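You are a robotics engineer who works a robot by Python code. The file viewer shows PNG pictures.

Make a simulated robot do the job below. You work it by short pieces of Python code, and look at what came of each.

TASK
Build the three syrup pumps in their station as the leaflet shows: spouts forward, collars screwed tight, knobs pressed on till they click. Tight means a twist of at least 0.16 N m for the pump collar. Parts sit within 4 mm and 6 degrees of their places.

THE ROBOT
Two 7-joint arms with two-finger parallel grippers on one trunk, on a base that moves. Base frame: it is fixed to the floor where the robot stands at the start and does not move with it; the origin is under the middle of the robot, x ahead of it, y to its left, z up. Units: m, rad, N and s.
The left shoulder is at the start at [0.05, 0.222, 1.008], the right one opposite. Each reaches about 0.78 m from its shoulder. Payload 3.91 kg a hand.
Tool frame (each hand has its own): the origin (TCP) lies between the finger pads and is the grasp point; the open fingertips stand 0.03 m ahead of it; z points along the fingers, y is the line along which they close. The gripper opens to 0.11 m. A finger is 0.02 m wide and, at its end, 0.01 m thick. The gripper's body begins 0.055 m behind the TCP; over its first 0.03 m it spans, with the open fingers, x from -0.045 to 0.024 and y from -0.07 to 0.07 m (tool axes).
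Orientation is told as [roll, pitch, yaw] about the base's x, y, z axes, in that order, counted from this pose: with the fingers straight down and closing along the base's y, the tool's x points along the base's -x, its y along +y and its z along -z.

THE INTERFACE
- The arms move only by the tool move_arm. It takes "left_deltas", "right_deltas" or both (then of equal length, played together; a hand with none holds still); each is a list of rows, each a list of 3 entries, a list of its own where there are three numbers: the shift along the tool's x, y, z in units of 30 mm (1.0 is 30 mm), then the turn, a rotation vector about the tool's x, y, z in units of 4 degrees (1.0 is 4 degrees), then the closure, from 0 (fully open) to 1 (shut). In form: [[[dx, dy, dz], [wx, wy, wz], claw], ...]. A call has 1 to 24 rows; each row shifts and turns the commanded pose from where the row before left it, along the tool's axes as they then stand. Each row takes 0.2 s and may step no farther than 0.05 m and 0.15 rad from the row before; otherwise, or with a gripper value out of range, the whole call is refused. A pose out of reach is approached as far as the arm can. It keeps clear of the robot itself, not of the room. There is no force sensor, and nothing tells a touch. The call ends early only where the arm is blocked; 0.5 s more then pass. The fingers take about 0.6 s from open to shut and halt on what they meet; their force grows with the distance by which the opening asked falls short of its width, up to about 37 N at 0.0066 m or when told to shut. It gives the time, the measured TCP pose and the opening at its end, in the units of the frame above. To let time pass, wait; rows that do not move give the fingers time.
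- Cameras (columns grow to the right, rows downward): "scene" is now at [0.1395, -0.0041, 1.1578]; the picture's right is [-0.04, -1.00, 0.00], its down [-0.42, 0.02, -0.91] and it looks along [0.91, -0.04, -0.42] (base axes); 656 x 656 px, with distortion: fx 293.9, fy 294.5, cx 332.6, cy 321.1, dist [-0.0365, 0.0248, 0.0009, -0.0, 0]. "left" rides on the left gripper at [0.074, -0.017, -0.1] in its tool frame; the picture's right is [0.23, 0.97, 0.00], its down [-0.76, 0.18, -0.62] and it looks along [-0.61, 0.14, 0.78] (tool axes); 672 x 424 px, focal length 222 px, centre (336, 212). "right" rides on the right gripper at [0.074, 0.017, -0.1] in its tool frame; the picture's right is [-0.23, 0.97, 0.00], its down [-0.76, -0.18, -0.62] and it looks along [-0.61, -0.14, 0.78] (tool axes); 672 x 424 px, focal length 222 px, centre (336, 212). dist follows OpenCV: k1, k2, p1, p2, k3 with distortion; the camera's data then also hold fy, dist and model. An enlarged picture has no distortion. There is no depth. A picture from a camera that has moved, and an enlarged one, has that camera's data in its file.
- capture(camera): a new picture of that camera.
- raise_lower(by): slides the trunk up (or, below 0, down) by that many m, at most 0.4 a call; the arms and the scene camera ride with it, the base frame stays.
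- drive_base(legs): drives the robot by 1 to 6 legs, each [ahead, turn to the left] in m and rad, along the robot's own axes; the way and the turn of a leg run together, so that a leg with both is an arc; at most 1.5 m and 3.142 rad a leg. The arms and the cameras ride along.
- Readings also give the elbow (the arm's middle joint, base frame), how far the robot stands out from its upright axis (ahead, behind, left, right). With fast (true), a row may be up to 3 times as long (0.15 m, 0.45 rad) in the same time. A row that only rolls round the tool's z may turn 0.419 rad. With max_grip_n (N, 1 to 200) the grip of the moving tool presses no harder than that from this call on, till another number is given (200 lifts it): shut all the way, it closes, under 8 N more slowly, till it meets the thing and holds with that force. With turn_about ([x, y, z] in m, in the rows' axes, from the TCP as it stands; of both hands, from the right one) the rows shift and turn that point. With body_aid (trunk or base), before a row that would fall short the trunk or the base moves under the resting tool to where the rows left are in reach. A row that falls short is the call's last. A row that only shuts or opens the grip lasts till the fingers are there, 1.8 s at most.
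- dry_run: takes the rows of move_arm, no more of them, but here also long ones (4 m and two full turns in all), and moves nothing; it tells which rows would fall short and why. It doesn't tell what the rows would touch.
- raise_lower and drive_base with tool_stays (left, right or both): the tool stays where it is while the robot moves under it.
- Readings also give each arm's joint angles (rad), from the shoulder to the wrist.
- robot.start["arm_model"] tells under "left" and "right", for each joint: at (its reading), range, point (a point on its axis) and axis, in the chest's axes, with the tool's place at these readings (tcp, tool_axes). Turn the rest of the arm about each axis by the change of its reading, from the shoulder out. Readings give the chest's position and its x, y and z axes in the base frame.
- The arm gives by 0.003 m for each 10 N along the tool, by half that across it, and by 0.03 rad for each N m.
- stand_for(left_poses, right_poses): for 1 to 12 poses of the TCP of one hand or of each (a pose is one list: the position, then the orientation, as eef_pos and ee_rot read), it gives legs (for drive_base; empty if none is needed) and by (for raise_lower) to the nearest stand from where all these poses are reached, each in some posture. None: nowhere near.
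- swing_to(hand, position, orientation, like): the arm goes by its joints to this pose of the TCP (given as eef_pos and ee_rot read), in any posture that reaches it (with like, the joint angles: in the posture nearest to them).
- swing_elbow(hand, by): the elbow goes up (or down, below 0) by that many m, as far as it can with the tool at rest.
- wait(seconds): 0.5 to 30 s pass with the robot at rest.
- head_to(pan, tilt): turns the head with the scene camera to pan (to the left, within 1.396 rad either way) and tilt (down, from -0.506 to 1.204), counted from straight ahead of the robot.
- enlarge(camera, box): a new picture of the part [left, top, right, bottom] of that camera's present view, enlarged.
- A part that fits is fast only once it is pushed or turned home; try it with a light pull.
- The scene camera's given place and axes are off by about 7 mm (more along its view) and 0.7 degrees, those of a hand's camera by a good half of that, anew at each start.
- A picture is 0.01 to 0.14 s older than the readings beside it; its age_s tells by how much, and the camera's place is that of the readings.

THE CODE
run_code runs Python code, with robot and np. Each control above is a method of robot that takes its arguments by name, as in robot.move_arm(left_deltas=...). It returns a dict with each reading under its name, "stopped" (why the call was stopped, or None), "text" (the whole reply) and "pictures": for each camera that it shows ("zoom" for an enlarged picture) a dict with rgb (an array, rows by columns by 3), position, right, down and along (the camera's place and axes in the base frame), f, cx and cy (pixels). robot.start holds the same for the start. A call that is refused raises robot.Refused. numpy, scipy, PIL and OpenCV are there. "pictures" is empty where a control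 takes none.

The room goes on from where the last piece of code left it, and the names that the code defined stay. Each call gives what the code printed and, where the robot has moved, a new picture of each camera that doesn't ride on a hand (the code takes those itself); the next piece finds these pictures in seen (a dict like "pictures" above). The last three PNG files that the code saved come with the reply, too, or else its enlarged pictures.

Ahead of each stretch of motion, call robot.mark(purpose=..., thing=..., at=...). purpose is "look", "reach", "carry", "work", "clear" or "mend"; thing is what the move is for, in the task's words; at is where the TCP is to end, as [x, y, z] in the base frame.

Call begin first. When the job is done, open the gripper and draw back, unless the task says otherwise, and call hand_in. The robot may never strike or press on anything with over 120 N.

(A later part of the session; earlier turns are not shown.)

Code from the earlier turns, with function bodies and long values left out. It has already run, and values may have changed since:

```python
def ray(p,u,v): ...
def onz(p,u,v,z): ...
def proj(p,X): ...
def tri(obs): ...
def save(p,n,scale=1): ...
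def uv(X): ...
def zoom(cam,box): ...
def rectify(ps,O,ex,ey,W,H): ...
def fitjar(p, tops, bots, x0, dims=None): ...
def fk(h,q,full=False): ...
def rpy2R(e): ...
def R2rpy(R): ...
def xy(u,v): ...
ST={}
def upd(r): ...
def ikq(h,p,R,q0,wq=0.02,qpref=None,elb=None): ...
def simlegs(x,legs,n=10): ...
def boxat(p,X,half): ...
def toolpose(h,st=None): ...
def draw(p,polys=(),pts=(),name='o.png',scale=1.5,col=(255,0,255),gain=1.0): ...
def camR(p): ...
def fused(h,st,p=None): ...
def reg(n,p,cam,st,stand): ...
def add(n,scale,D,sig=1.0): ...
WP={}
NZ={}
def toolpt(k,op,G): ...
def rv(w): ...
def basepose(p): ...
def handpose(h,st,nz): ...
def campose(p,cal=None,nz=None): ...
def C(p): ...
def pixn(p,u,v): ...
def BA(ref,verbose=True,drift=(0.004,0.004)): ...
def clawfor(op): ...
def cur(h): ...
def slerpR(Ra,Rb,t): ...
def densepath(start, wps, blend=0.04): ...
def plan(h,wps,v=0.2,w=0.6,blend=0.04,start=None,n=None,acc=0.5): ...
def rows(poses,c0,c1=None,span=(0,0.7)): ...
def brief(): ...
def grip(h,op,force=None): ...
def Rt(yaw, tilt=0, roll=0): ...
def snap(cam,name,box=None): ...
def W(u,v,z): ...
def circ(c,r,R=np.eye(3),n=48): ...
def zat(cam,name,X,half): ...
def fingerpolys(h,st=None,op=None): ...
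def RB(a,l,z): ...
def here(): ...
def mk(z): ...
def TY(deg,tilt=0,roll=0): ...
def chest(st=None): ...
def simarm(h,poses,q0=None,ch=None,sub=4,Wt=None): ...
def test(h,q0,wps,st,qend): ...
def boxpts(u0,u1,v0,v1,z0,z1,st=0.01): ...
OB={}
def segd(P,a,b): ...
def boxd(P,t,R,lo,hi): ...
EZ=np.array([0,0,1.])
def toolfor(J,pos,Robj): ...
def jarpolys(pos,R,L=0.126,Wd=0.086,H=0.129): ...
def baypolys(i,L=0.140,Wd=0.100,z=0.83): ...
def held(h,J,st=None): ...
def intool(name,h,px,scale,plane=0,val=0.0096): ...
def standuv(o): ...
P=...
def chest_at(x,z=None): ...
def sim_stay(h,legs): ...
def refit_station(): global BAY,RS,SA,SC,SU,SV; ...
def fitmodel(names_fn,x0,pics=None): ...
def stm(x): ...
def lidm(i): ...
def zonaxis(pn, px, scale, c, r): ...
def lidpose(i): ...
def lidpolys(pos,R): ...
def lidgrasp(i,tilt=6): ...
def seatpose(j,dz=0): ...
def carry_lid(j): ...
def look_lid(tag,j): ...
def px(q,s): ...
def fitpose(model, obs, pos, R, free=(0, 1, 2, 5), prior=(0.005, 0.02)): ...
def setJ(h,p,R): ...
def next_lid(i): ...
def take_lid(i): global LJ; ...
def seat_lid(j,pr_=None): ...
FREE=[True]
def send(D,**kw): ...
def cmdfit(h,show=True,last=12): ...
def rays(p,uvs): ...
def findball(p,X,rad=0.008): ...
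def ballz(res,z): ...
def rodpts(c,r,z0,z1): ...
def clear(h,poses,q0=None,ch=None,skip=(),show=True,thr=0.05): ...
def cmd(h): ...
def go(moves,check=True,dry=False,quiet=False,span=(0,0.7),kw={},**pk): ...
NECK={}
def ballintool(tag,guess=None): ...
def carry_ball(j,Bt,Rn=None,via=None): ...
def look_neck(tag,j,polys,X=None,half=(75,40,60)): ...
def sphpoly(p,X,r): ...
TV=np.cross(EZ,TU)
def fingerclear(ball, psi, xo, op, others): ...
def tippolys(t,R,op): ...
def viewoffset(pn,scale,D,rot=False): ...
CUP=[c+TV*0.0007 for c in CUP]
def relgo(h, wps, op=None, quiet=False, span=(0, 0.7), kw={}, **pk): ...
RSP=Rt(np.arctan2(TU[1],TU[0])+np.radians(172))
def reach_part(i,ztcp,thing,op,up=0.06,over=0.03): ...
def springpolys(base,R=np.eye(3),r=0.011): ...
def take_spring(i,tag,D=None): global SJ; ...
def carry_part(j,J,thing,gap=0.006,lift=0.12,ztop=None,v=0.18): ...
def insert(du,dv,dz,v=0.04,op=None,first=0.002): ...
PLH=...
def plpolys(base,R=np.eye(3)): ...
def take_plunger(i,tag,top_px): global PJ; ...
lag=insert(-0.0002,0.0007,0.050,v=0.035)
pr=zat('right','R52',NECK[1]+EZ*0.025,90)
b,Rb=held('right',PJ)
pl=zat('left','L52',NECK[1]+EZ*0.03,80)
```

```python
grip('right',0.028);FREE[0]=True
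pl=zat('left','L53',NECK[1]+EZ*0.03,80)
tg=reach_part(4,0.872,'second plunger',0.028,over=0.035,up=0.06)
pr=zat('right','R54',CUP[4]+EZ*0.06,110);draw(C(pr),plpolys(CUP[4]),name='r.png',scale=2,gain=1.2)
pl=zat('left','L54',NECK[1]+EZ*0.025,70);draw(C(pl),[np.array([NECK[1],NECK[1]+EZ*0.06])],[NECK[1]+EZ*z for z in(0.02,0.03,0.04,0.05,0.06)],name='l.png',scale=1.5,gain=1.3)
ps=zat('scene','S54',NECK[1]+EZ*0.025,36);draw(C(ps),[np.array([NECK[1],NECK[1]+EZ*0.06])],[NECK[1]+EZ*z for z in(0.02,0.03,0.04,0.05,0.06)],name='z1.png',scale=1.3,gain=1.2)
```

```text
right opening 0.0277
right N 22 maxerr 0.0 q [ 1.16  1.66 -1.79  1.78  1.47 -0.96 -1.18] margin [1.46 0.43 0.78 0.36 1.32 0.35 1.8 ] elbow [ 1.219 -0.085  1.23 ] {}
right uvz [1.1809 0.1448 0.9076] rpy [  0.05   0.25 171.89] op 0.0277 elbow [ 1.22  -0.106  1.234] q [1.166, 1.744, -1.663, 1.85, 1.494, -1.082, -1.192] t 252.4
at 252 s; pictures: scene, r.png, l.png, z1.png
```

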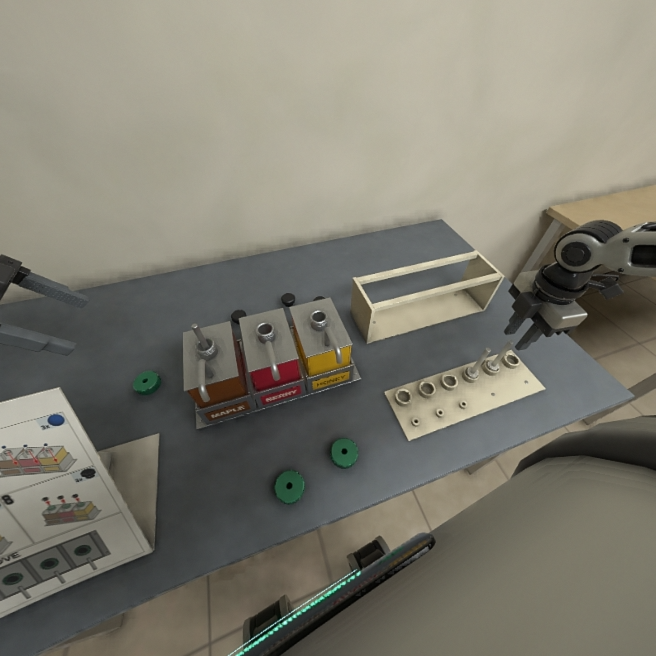

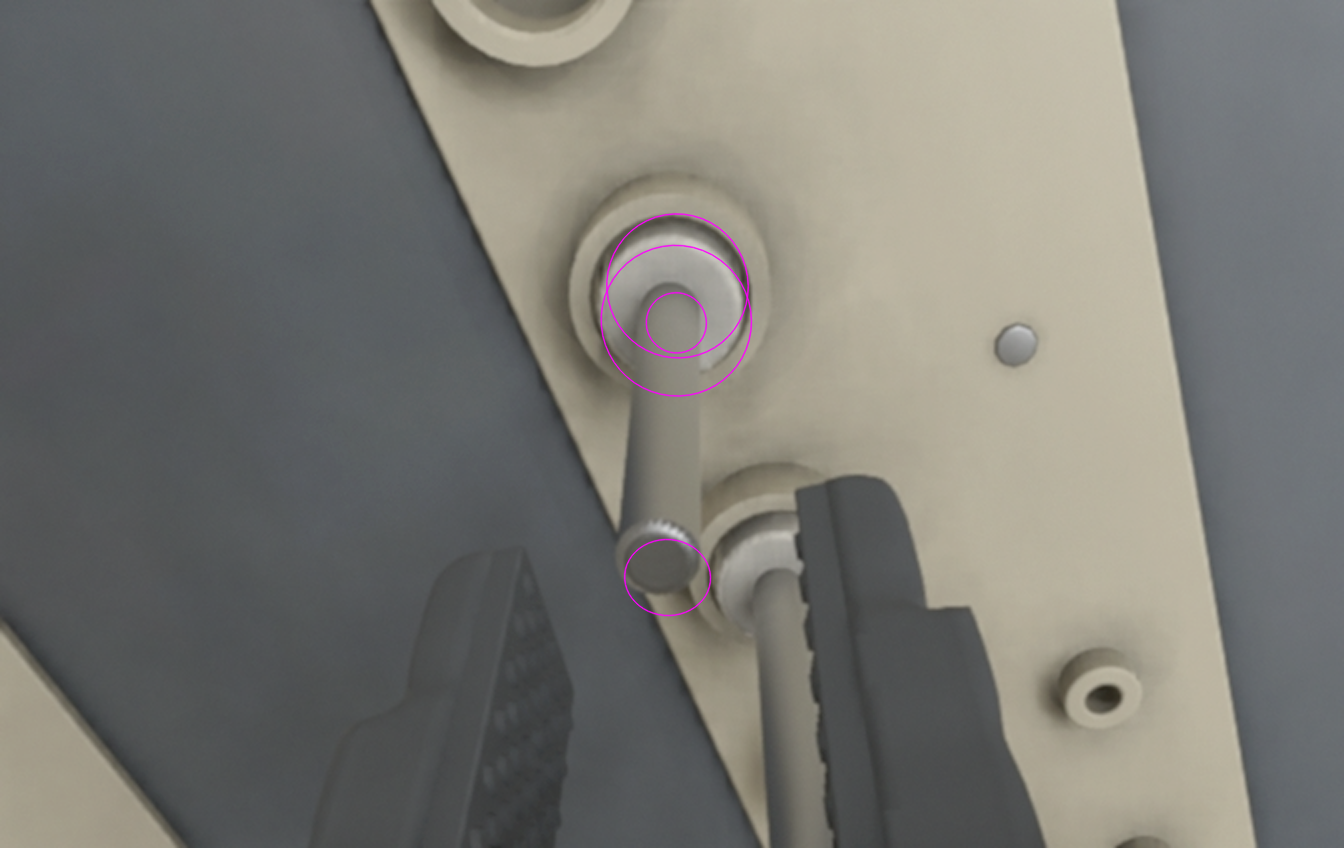

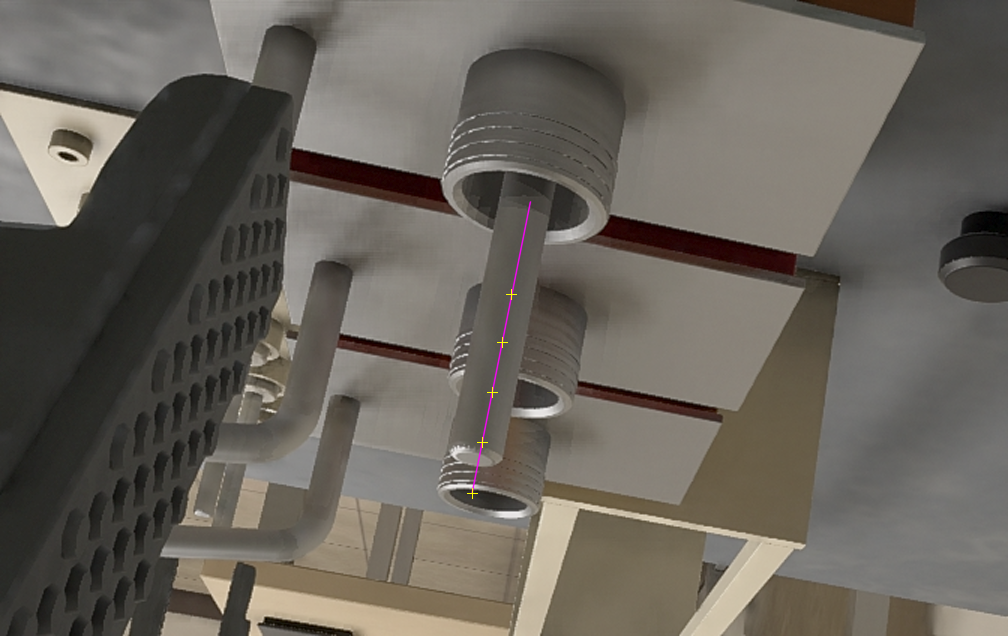

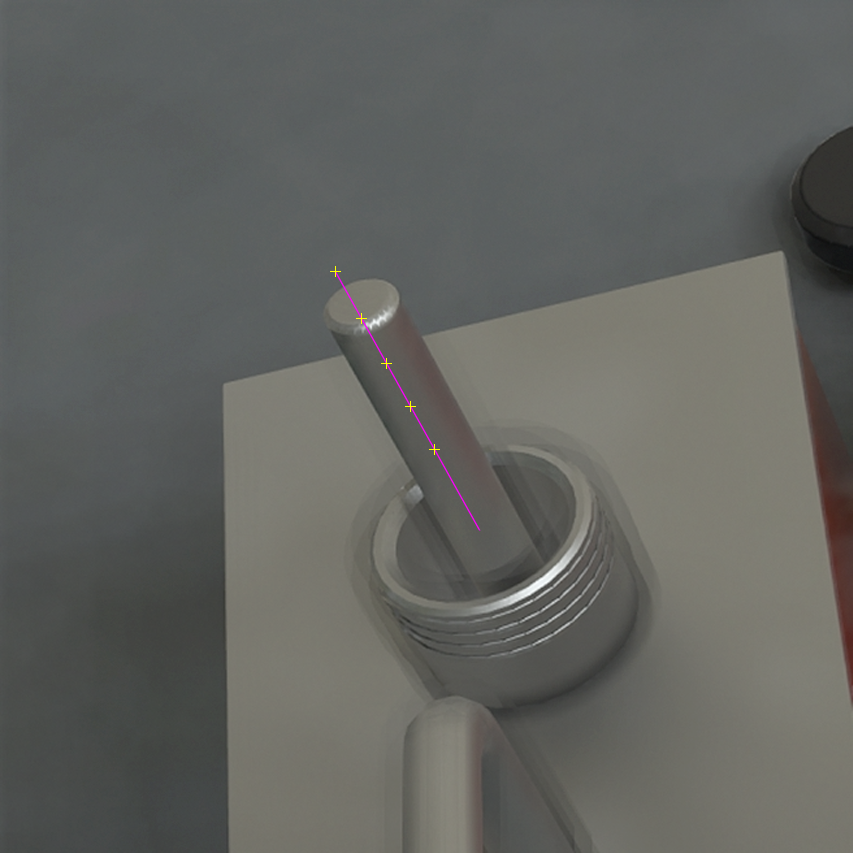

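```python
OB['rod1']=rodpts(NECK[1],0.005,0.925,0.977)
take_plunger(4,'R54',(659,561))
r=carry_part(2,PJ,'plunger',gap=0.005,lift=0.16,ztop=1.09)
snap('right','tmp');b,Rb=held('right',PJ);print(uv(b),uv(NECK[2]))
def plpolys(base,R=np.eye(3)): return [circ(base+R[:,2]*PLH,0.005,R),circ(base+R[:,2]*0.018,0.012,R),circ(base,0.012,R),circ(base+R[:,2]*0.018,0.005,R)]
look_neck('55',2,plpolys(b,Rb)[1:],X=NECK[2]+EZ*0.012,half=(56,30,56))
```

```text
rod top [1.1818 0.1466 0.8683] [1.1797 0.1464 0.7645]
right uvz [1.1813 0.1482 0.8729] rpy [ -0.08  -0.33 171.82] op 0.0203 lag [ 1.1 -0.1  1. ] q [1.114, 1.674, -1.719, 1.777, 1.491, -0.969, -1.192] t 253.9
right opening 0.009
right N 20 maxerr 0.0 q [ 1.43  0.38 -1.38  1.52  1.44 -1.7  -0.19] margin [1.45 0.72 0.86 0.53 1.24 0.2  1.78] elbow [0.983 0.18  1.19 ] {}
part clearance (np.float64(0.022755318351082177), 'pumps')
right uvz [0.7187 0.2938 1.0354] rpy [ -0.03  -0.28 171.84] op 0.0086 elbow [0.983 0.181 1.202] q [1.468, 0.389, -1.435, 1.525, 1.471, -1.658, -0.19] t 259.8
[0.7194 0.2937 0.9275] [0.7186 0.293  0.9227]
at 260 s; pictures: scene, r.png, z1.png, l.png
```

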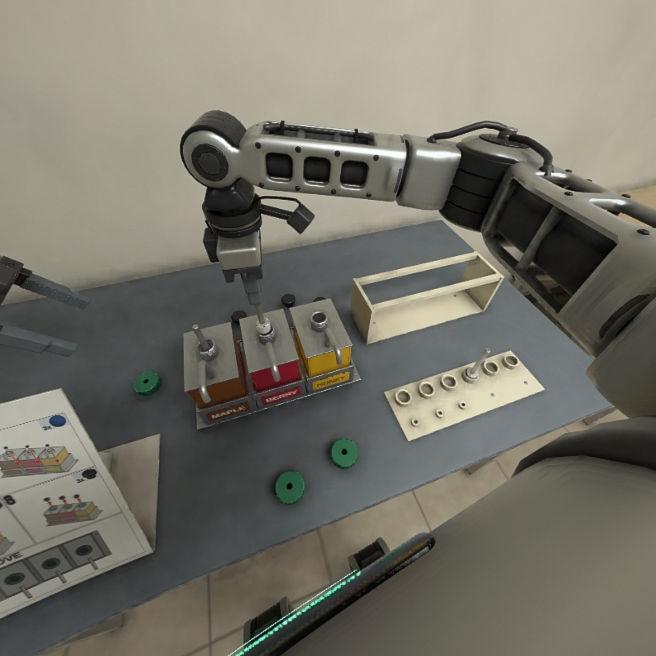

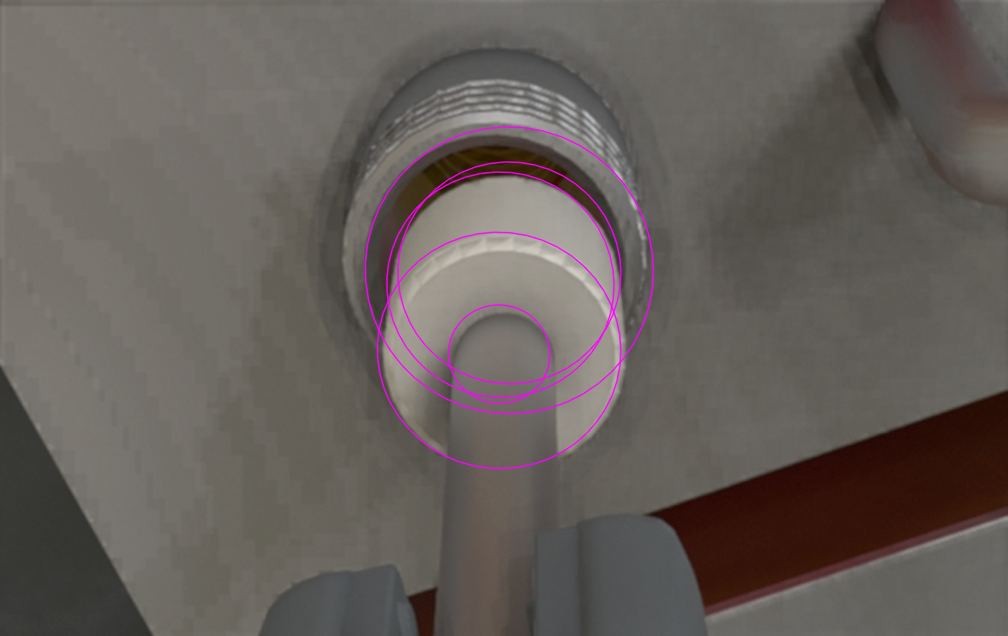

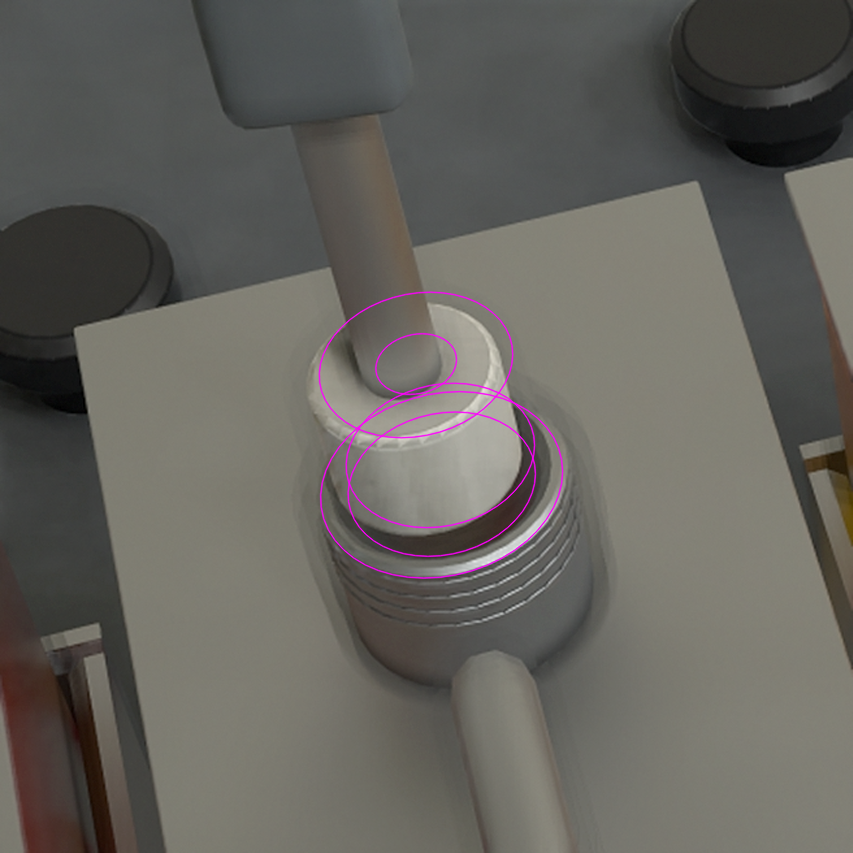

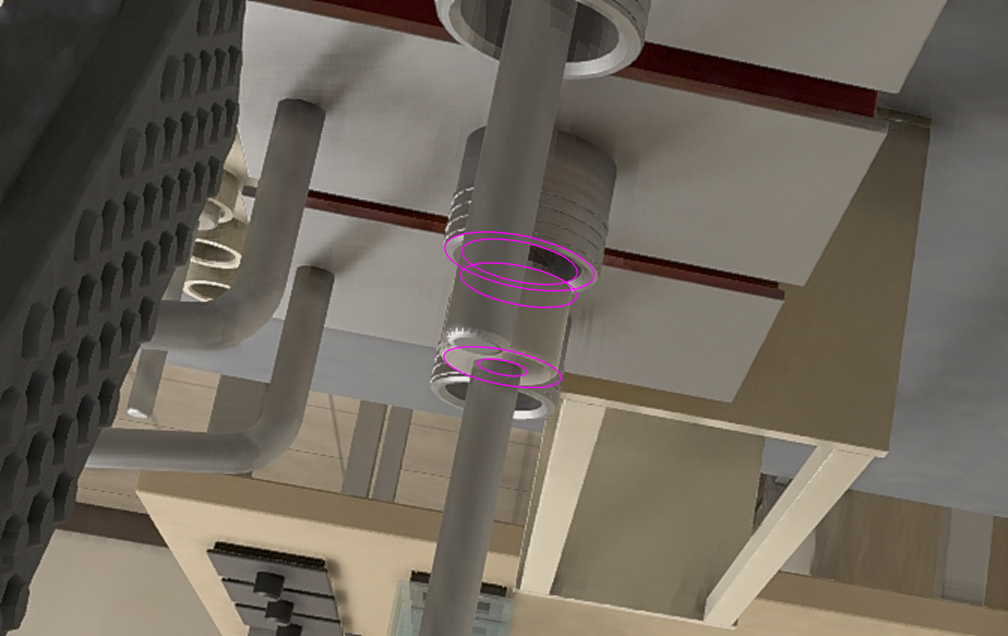

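```python
import inspect
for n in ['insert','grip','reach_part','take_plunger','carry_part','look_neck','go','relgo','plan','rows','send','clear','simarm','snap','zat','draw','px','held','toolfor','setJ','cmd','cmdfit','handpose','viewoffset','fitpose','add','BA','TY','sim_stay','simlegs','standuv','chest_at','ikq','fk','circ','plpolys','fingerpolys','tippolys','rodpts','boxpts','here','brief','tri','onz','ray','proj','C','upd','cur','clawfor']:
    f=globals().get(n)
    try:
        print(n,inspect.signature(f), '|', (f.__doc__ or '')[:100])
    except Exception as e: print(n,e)
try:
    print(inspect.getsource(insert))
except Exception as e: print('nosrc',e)
print(list(OB.keys()))
print({k:np.round(uv(v),4) for k,v in WP.items()})
brief()
```

```text
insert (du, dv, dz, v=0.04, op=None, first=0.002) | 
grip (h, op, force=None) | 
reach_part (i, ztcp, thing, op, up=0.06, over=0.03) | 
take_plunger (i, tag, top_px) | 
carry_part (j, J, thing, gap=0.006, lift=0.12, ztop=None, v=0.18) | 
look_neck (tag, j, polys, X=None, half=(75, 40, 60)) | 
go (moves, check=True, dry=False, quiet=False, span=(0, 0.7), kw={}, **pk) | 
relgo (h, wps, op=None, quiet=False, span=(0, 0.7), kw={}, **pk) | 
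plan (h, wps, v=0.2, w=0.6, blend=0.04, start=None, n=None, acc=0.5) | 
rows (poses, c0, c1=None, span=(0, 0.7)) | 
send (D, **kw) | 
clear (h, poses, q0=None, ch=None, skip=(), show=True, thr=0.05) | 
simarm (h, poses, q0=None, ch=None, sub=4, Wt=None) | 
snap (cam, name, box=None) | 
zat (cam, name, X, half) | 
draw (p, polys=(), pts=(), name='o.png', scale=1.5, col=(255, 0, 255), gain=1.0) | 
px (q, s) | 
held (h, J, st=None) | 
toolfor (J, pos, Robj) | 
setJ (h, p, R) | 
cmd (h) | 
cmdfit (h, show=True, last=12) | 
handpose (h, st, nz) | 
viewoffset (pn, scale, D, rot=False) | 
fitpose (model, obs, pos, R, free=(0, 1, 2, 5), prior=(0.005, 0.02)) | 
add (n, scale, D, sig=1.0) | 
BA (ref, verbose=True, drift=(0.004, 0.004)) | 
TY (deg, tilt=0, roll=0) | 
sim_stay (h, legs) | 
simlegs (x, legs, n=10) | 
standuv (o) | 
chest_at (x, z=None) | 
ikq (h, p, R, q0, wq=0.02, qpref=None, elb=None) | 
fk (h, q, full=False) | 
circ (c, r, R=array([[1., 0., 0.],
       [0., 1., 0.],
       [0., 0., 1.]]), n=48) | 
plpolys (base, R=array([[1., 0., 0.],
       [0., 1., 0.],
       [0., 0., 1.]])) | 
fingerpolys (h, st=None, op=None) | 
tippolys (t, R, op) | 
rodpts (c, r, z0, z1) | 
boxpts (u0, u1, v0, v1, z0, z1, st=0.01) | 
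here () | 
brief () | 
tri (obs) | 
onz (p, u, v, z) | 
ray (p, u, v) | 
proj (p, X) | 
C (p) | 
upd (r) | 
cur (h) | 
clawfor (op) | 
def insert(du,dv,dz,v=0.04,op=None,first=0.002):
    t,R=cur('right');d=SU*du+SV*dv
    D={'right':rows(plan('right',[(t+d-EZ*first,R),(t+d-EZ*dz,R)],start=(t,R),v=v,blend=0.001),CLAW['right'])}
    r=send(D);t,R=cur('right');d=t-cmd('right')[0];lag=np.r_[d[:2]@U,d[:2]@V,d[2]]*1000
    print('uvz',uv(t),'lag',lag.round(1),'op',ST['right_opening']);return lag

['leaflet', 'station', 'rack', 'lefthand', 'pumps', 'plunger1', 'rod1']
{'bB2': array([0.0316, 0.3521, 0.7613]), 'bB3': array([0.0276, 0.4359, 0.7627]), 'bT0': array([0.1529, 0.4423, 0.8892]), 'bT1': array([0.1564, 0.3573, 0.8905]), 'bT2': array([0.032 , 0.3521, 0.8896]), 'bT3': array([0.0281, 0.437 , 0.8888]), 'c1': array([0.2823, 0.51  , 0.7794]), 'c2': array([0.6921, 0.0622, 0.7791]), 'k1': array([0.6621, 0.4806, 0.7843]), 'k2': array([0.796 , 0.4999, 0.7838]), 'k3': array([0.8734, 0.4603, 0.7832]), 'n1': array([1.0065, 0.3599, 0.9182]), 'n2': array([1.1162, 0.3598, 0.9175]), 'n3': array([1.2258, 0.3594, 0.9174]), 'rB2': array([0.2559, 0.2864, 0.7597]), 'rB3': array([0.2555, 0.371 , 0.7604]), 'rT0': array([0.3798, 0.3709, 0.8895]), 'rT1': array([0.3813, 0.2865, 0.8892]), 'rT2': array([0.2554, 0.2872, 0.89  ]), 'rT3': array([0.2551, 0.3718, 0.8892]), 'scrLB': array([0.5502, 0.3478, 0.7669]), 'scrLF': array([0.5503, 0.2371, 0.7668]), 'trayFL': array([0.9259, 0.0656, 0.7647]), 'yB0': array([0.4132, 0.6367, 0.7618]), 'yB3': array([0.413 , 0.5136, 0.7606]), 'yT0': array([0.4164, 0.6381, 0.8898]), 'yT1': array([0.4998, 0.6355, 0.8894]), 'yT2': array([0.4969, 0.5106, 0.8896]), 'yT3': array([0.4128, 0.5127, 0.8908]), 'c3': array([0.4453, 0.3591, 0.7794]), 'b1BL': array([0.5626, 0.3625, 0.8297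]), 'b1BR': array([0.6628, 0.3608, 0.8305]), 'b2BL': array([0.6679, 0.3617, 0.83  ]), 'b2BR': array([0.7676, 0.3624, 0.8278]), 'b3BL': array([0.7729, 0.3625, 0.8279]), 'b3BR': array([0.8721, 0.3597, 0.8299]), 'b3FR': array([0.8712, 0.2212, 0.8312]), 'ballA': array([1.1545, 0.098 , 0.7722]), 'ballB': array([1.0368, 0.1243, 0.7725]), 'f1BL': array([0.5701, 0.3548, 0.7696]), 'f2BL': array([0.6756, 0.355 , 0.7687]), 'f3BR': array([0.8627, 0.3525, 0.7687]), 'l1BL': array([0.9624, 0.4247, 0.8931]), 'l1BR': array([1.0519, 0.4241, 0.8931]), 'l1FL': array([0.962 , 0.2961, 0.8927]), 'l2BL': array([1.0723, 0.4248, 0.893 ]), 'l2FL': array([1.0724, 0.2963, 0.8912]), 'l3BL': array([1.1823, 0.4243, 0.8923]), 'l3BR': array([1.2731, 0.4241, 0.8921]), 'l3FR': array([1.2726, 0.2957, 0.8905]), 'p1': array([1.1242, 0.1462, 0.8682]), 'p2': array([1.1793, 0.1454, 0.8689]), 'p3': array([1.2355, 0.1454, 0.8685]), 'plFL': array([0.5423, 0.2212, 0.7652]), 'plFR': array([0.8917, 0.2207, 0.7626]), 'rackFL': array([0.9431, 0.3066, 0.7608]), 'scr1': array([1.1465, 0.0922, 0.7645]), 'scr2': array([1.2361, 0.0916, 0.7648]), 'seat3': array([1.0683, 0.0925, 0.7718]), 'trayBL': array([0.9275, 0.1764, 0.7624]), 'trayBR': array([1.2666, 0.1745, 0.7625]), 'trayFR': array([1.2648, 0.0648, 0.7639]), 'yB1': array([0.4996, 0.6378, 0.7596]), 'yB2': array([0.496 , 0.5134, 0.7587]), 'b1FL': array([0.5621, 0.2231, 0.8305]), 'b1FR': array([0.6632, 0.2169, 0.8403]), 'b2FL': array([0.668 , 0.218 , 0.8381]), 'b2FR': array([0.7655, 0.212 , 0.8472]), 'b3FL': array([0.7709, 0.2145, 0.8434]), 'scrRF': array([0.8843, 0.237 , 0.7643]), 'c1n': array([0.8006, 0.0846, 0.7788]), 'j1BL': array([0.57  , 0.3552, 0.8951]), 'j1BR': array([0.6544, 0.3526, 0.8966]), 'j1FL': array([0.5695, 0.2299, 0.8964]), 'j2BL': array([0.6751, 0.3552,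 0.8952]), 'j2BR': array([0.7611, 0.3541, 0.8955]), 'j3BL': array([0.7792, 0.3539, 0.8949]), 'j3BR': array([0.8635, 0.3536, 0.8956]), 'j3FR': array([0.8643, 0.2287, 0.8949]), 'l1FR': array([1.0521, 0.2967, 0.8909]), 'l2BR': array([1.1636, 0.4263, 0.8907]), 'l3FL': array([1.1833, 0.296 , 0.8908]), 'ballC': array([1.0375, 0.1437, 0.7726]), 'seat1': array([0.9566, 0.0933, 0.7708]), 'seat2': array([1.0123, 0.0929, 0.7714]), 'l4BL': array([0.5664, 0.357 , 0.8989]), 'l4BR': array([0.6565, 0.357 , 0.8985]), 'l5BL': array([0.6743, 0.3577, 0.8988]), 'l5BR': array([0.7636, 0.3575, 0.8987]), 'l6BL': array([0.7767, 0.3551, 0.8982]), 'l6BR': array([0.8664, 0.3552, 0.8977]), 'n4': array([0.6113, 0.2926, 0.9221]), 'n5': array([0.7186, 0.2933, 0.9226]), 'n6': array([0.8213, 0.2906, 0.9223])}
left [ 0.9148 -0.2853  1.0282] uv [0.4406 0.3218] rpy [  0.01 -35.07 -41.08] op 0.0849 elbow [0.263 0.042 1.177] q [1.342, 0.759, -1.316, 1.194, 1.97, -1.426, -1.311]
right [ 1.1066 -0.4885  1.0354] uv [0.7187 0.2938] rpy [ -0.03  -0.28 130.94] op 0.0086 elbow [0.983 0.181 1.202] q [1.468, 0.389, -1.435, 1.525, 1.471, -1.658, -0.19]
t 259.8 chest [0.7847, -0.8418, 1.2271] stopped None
at 260 s; pictures: none, as the robot has not moved
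```

```python
robot.mark(purpose='carry',thing='second plunger',at=list(map(float,W(0.72,0.2949,0.982))))
FREE[0]=False
lag=insert(0.0013,0.0011,0.0535,v=0.035)
snap('right','R56');zat('scene','S56',NECK[2]+EZ*0.03,45);zat('left','L56',NECK[2]+EZ*0.03,60)
print([n for n in ['P','PIC','PICS'] if n in globals()])
```

```text
uvz [0.7203 0.2949 0.9818] lag [0.4 0.8 0. ] op 0.0086
['P']
at 262 s; pictures: scene, 497_zoom.png, 499_zoom.png
```

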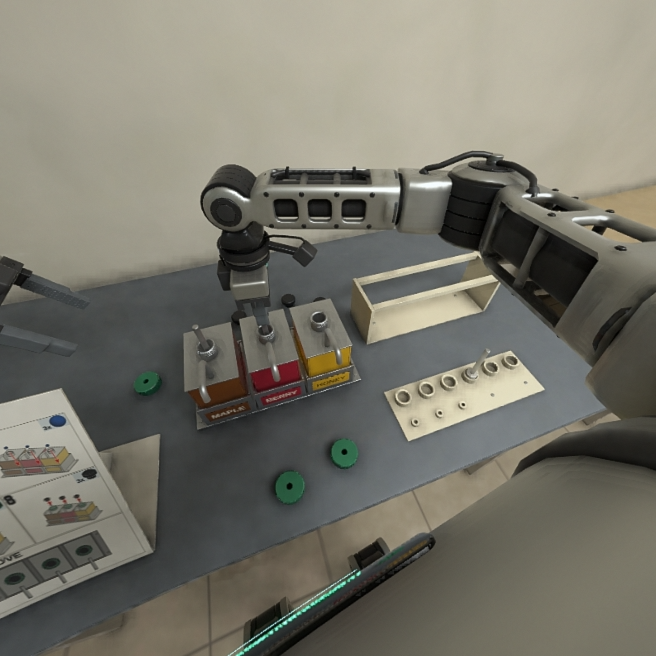

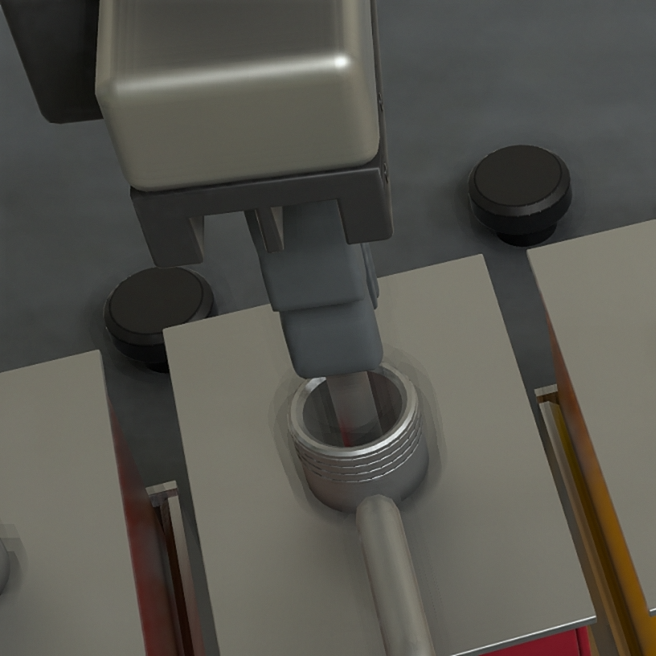

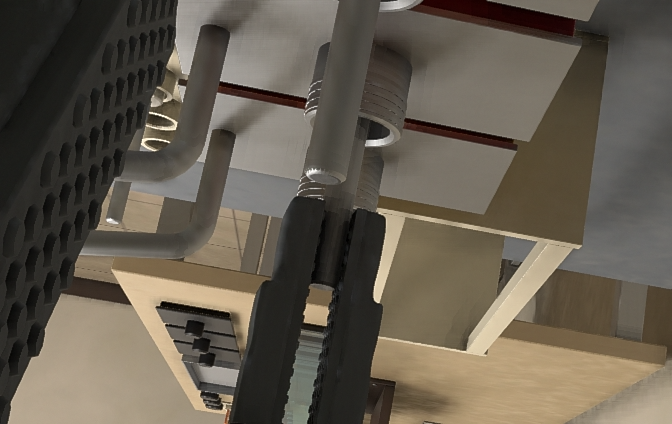

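```python
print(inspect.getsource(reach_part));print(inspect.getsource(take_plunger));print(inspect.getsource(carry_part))
robot.mark(purpose='clear',thing='second plunger',at=list(map(float,cur('right')[0])))
grip('right',0.028);FREE[0]=True
OB['rod2']=rodpts(NECK[2],0.005,0.925,0.977)
reach_part(3,0.872,'third plunger',0.028,over=0.035,up=0.06)
zat('right','R57',CUP[3]+EZ*0.06,110)
draw(P['R57'],name='o.png',scale=2)
```

```text
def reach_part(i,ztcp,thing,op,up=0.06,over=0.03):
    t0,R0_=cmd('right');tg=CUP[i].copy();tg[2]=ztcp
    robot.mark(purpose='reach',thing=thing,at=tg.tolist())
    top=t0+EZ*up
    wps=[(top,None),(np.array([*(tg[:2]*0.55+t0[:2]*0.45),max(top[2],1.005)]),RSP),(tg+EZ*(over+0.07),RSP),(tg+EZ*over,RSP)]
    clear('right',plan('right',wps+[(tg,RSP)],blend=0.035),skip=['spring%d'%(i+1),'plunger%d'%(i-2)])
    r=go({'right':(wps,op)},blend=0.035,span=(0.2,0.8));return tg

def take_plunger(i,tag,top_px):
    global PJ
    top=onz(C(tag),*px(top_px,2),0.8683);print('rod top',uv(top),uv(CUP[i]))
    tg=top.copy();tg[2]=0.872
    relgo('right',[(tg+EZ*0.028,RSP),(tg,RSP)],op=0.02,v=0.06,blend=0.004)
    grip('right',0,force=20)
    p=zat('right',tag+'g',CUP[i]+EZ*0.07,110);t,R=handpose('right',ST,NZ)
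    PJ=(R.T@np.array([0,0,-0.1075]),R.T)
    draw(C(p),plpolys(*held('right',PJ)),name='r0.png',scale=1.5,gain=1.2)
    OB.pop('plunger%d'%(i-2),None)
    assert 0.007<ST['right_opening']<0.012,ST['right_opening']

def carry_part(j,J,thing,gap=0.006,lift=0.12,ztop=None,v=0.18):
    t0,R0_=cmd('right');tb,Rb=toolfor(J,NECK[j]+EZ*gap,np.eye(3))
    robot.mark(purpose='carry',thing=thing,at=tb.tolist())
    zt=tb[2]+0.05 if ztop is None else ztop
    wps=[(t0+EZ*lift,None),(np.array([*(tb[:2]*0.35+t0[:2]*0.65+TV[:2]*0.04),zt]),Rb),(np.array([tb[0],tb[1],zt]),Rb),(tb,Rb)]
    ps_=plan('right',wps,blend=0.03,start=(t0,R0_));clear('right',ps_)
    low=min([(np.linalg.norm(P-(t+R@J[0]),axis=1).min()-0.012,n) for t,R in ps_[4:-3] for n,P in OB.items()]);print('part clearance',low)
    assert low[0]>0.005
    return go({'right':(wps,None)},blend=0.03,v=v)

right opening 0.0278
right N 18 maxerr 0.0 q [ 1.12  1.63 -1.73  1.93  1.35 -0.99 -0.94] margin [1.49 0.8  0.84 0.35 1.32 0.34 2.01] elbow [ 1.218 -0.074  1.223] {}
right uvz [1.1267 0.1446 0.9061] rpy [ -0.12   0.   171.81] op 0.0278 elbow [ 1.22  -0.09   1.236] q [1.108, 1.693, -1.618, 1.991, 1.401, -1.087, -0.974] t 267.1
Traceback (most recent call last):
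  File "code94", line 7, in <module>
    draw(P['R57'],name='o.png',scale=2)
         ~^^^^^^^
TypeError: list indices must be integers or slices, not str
at 267 s; pictures: scene, 505_zoom.png
```

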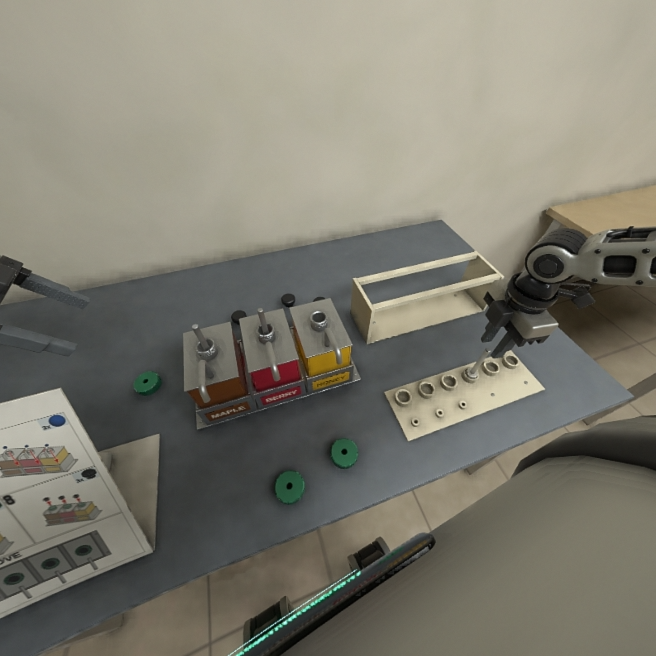

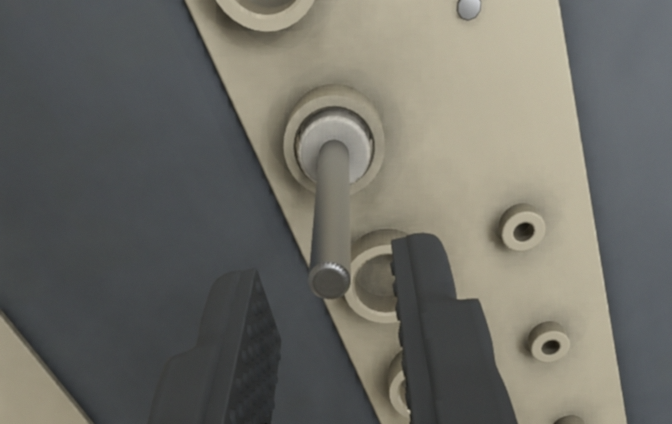

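```python
take_plunger(3,'R57',(659,561))
carry_part(3,PJ,'third plunger',gap=0.005,lift=0.16,ztop=1.09)
snap('right','tmp')
look_neck('58',3,plpolys(*held('right',PJ))[1:],X=NECK[3]+EZ*0.012,half=(56,30,56))
```

```text
rod top [1.1265 0.1463 0.8683] [1.124  0.1465 0.7645]
right uvz [1.1233 0.1457 0.8749] rpy [ -0.05   0.16 171.76] op 0.0209 lag [-0.3 -1.7  1.8] q [1.056, 1.628, -1.66, 1.941, 1.353, -1.002, -0.937] t 268.9
right opening 0.0088
right N 17 maxerr 0.0 q [ 1.38  0.69 -1.33  1.71  1.44 -1.72 -0.31] margin [1.49 0.77 0.92 0.42 1.25 0.19 1.99] elbow [1.068 0.146 1.186] {}
part clearance (np.float64(0.032737630768084336), 'pumps')
right uvz [0.8209 0.2915 1.0348] rpy [ -0.03   0.21 171.68] op 0.0088 elbow [1.068 0.149 1.194] q [1.408, 0.693, -1.375, 1.712, 1.457, -1.682, -0.312] t 274.1
at 274 s; pictures: scene, r.png, z1.png, l.png
```

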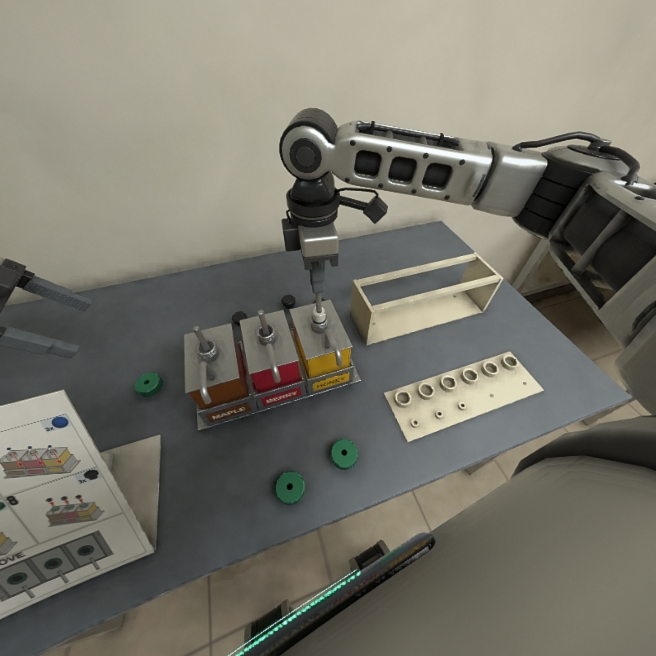

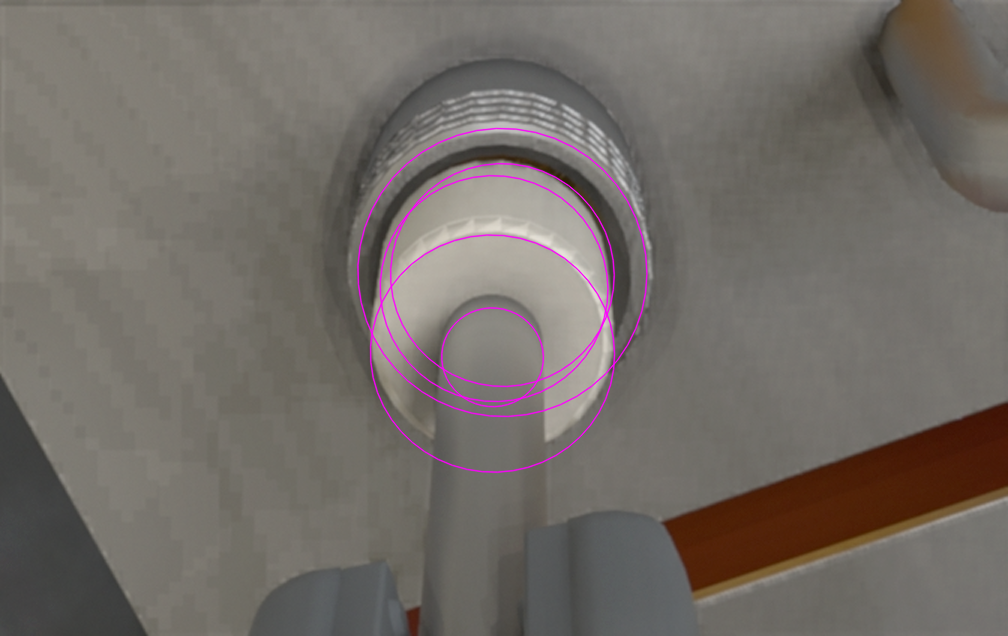

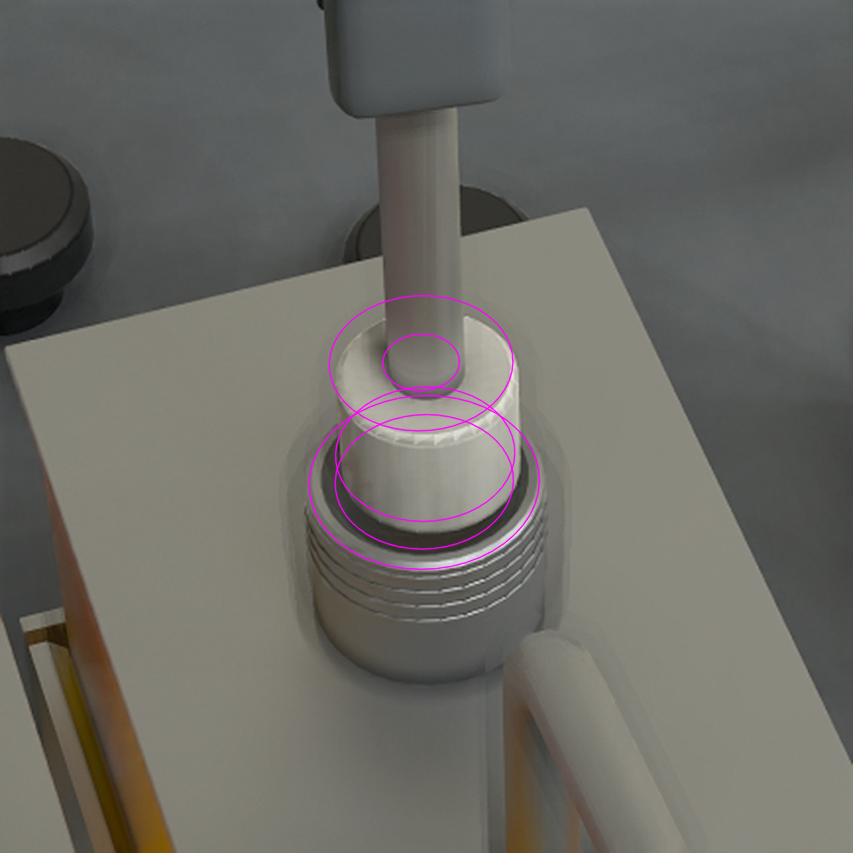

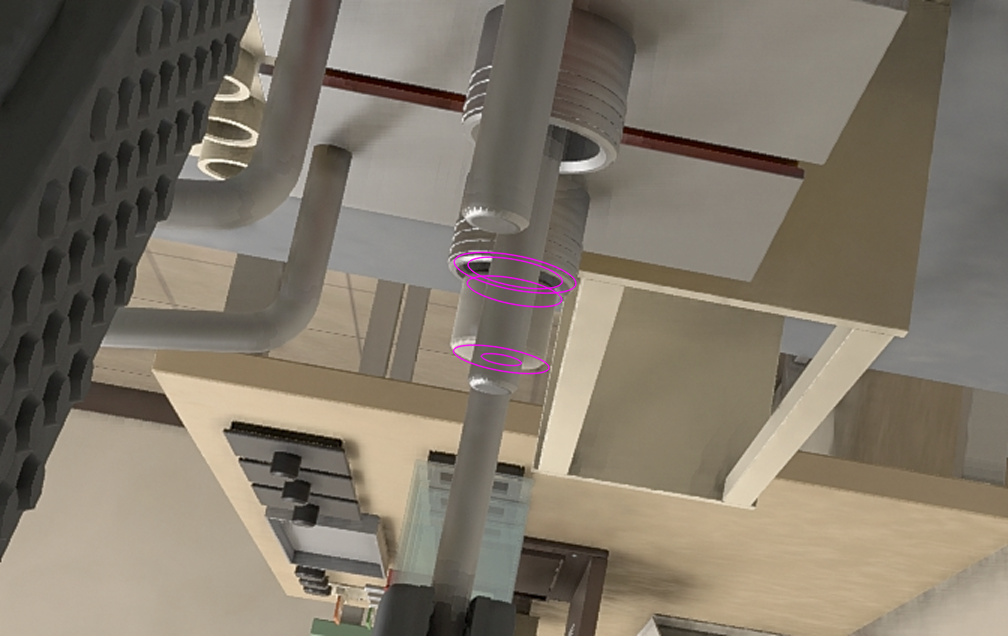

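```python
lag=None
robot.mark(purpose='carry',thing='third plunger',at=list(map(float,W(0.8205,0.2908,0.983))))
FREE[0]=False
lag=insert(-0.0005,-0.0008,0.052,v=0.035)
snap('right','R59');zat('scene','S59',NECK[3]+EZ*0.03,45)
```

```text
uvz [0.8201 0.2901 0.9825] lag [-0.8  0.3 -0.3] op 0.0088
at 276 s; pictures: scene, 524_zoom.png
```

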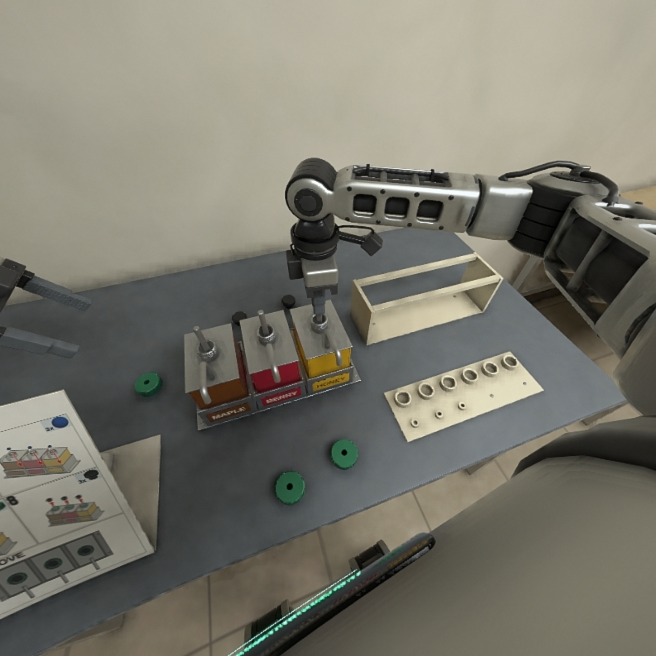

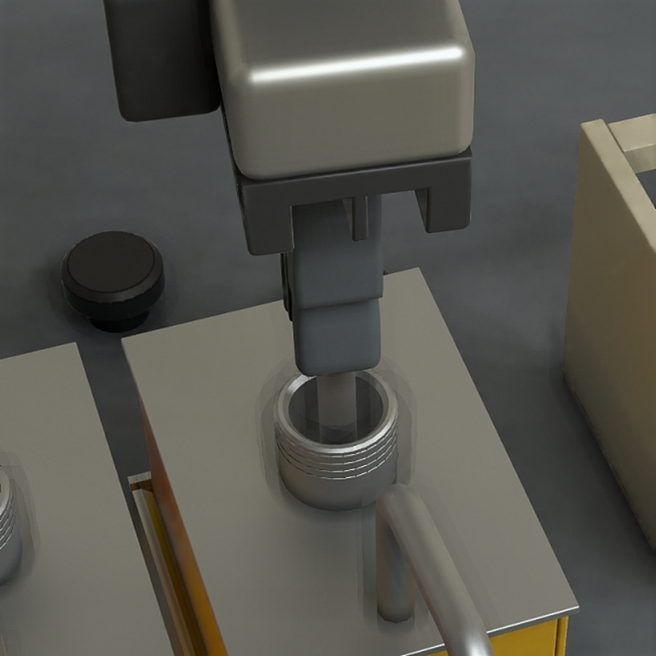

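```python
def ringpoly(c,r,z0,z1): 
    return [circ(np.array([c[0],c[1],z0]),r),circ(np.array([c[0],c[1],z1]),r)]
a=zat('scene','S60',NECK[2]+EZ*0.01+TV*-0.03,62)
b=zat('left','L60',NECK[1]+EZ*0.02+TV*-0.02,110)
po=[]
for j in (1,2,3):
    n=uv(NECK[j]);po+=[circ(W(n[0],n[1]-0.05,0.8985),0.005),circ(NECK[j]+EZ*0.0535,0.005),circ(NECK[j],0.016)]
draw(C(a),po,name='z1.png',scale=1.6,gain=1.2);draw(C(b),po,name='l.png',scale=2,gain=1.3)
c=zat('right','R60',NECK[3]+TV*-0.03,130);draw(C(c),po,name='r.png',scale=2,gain=1.2)
```

```text
at 276 s; pictures: z1.png, l.png, r.png
```

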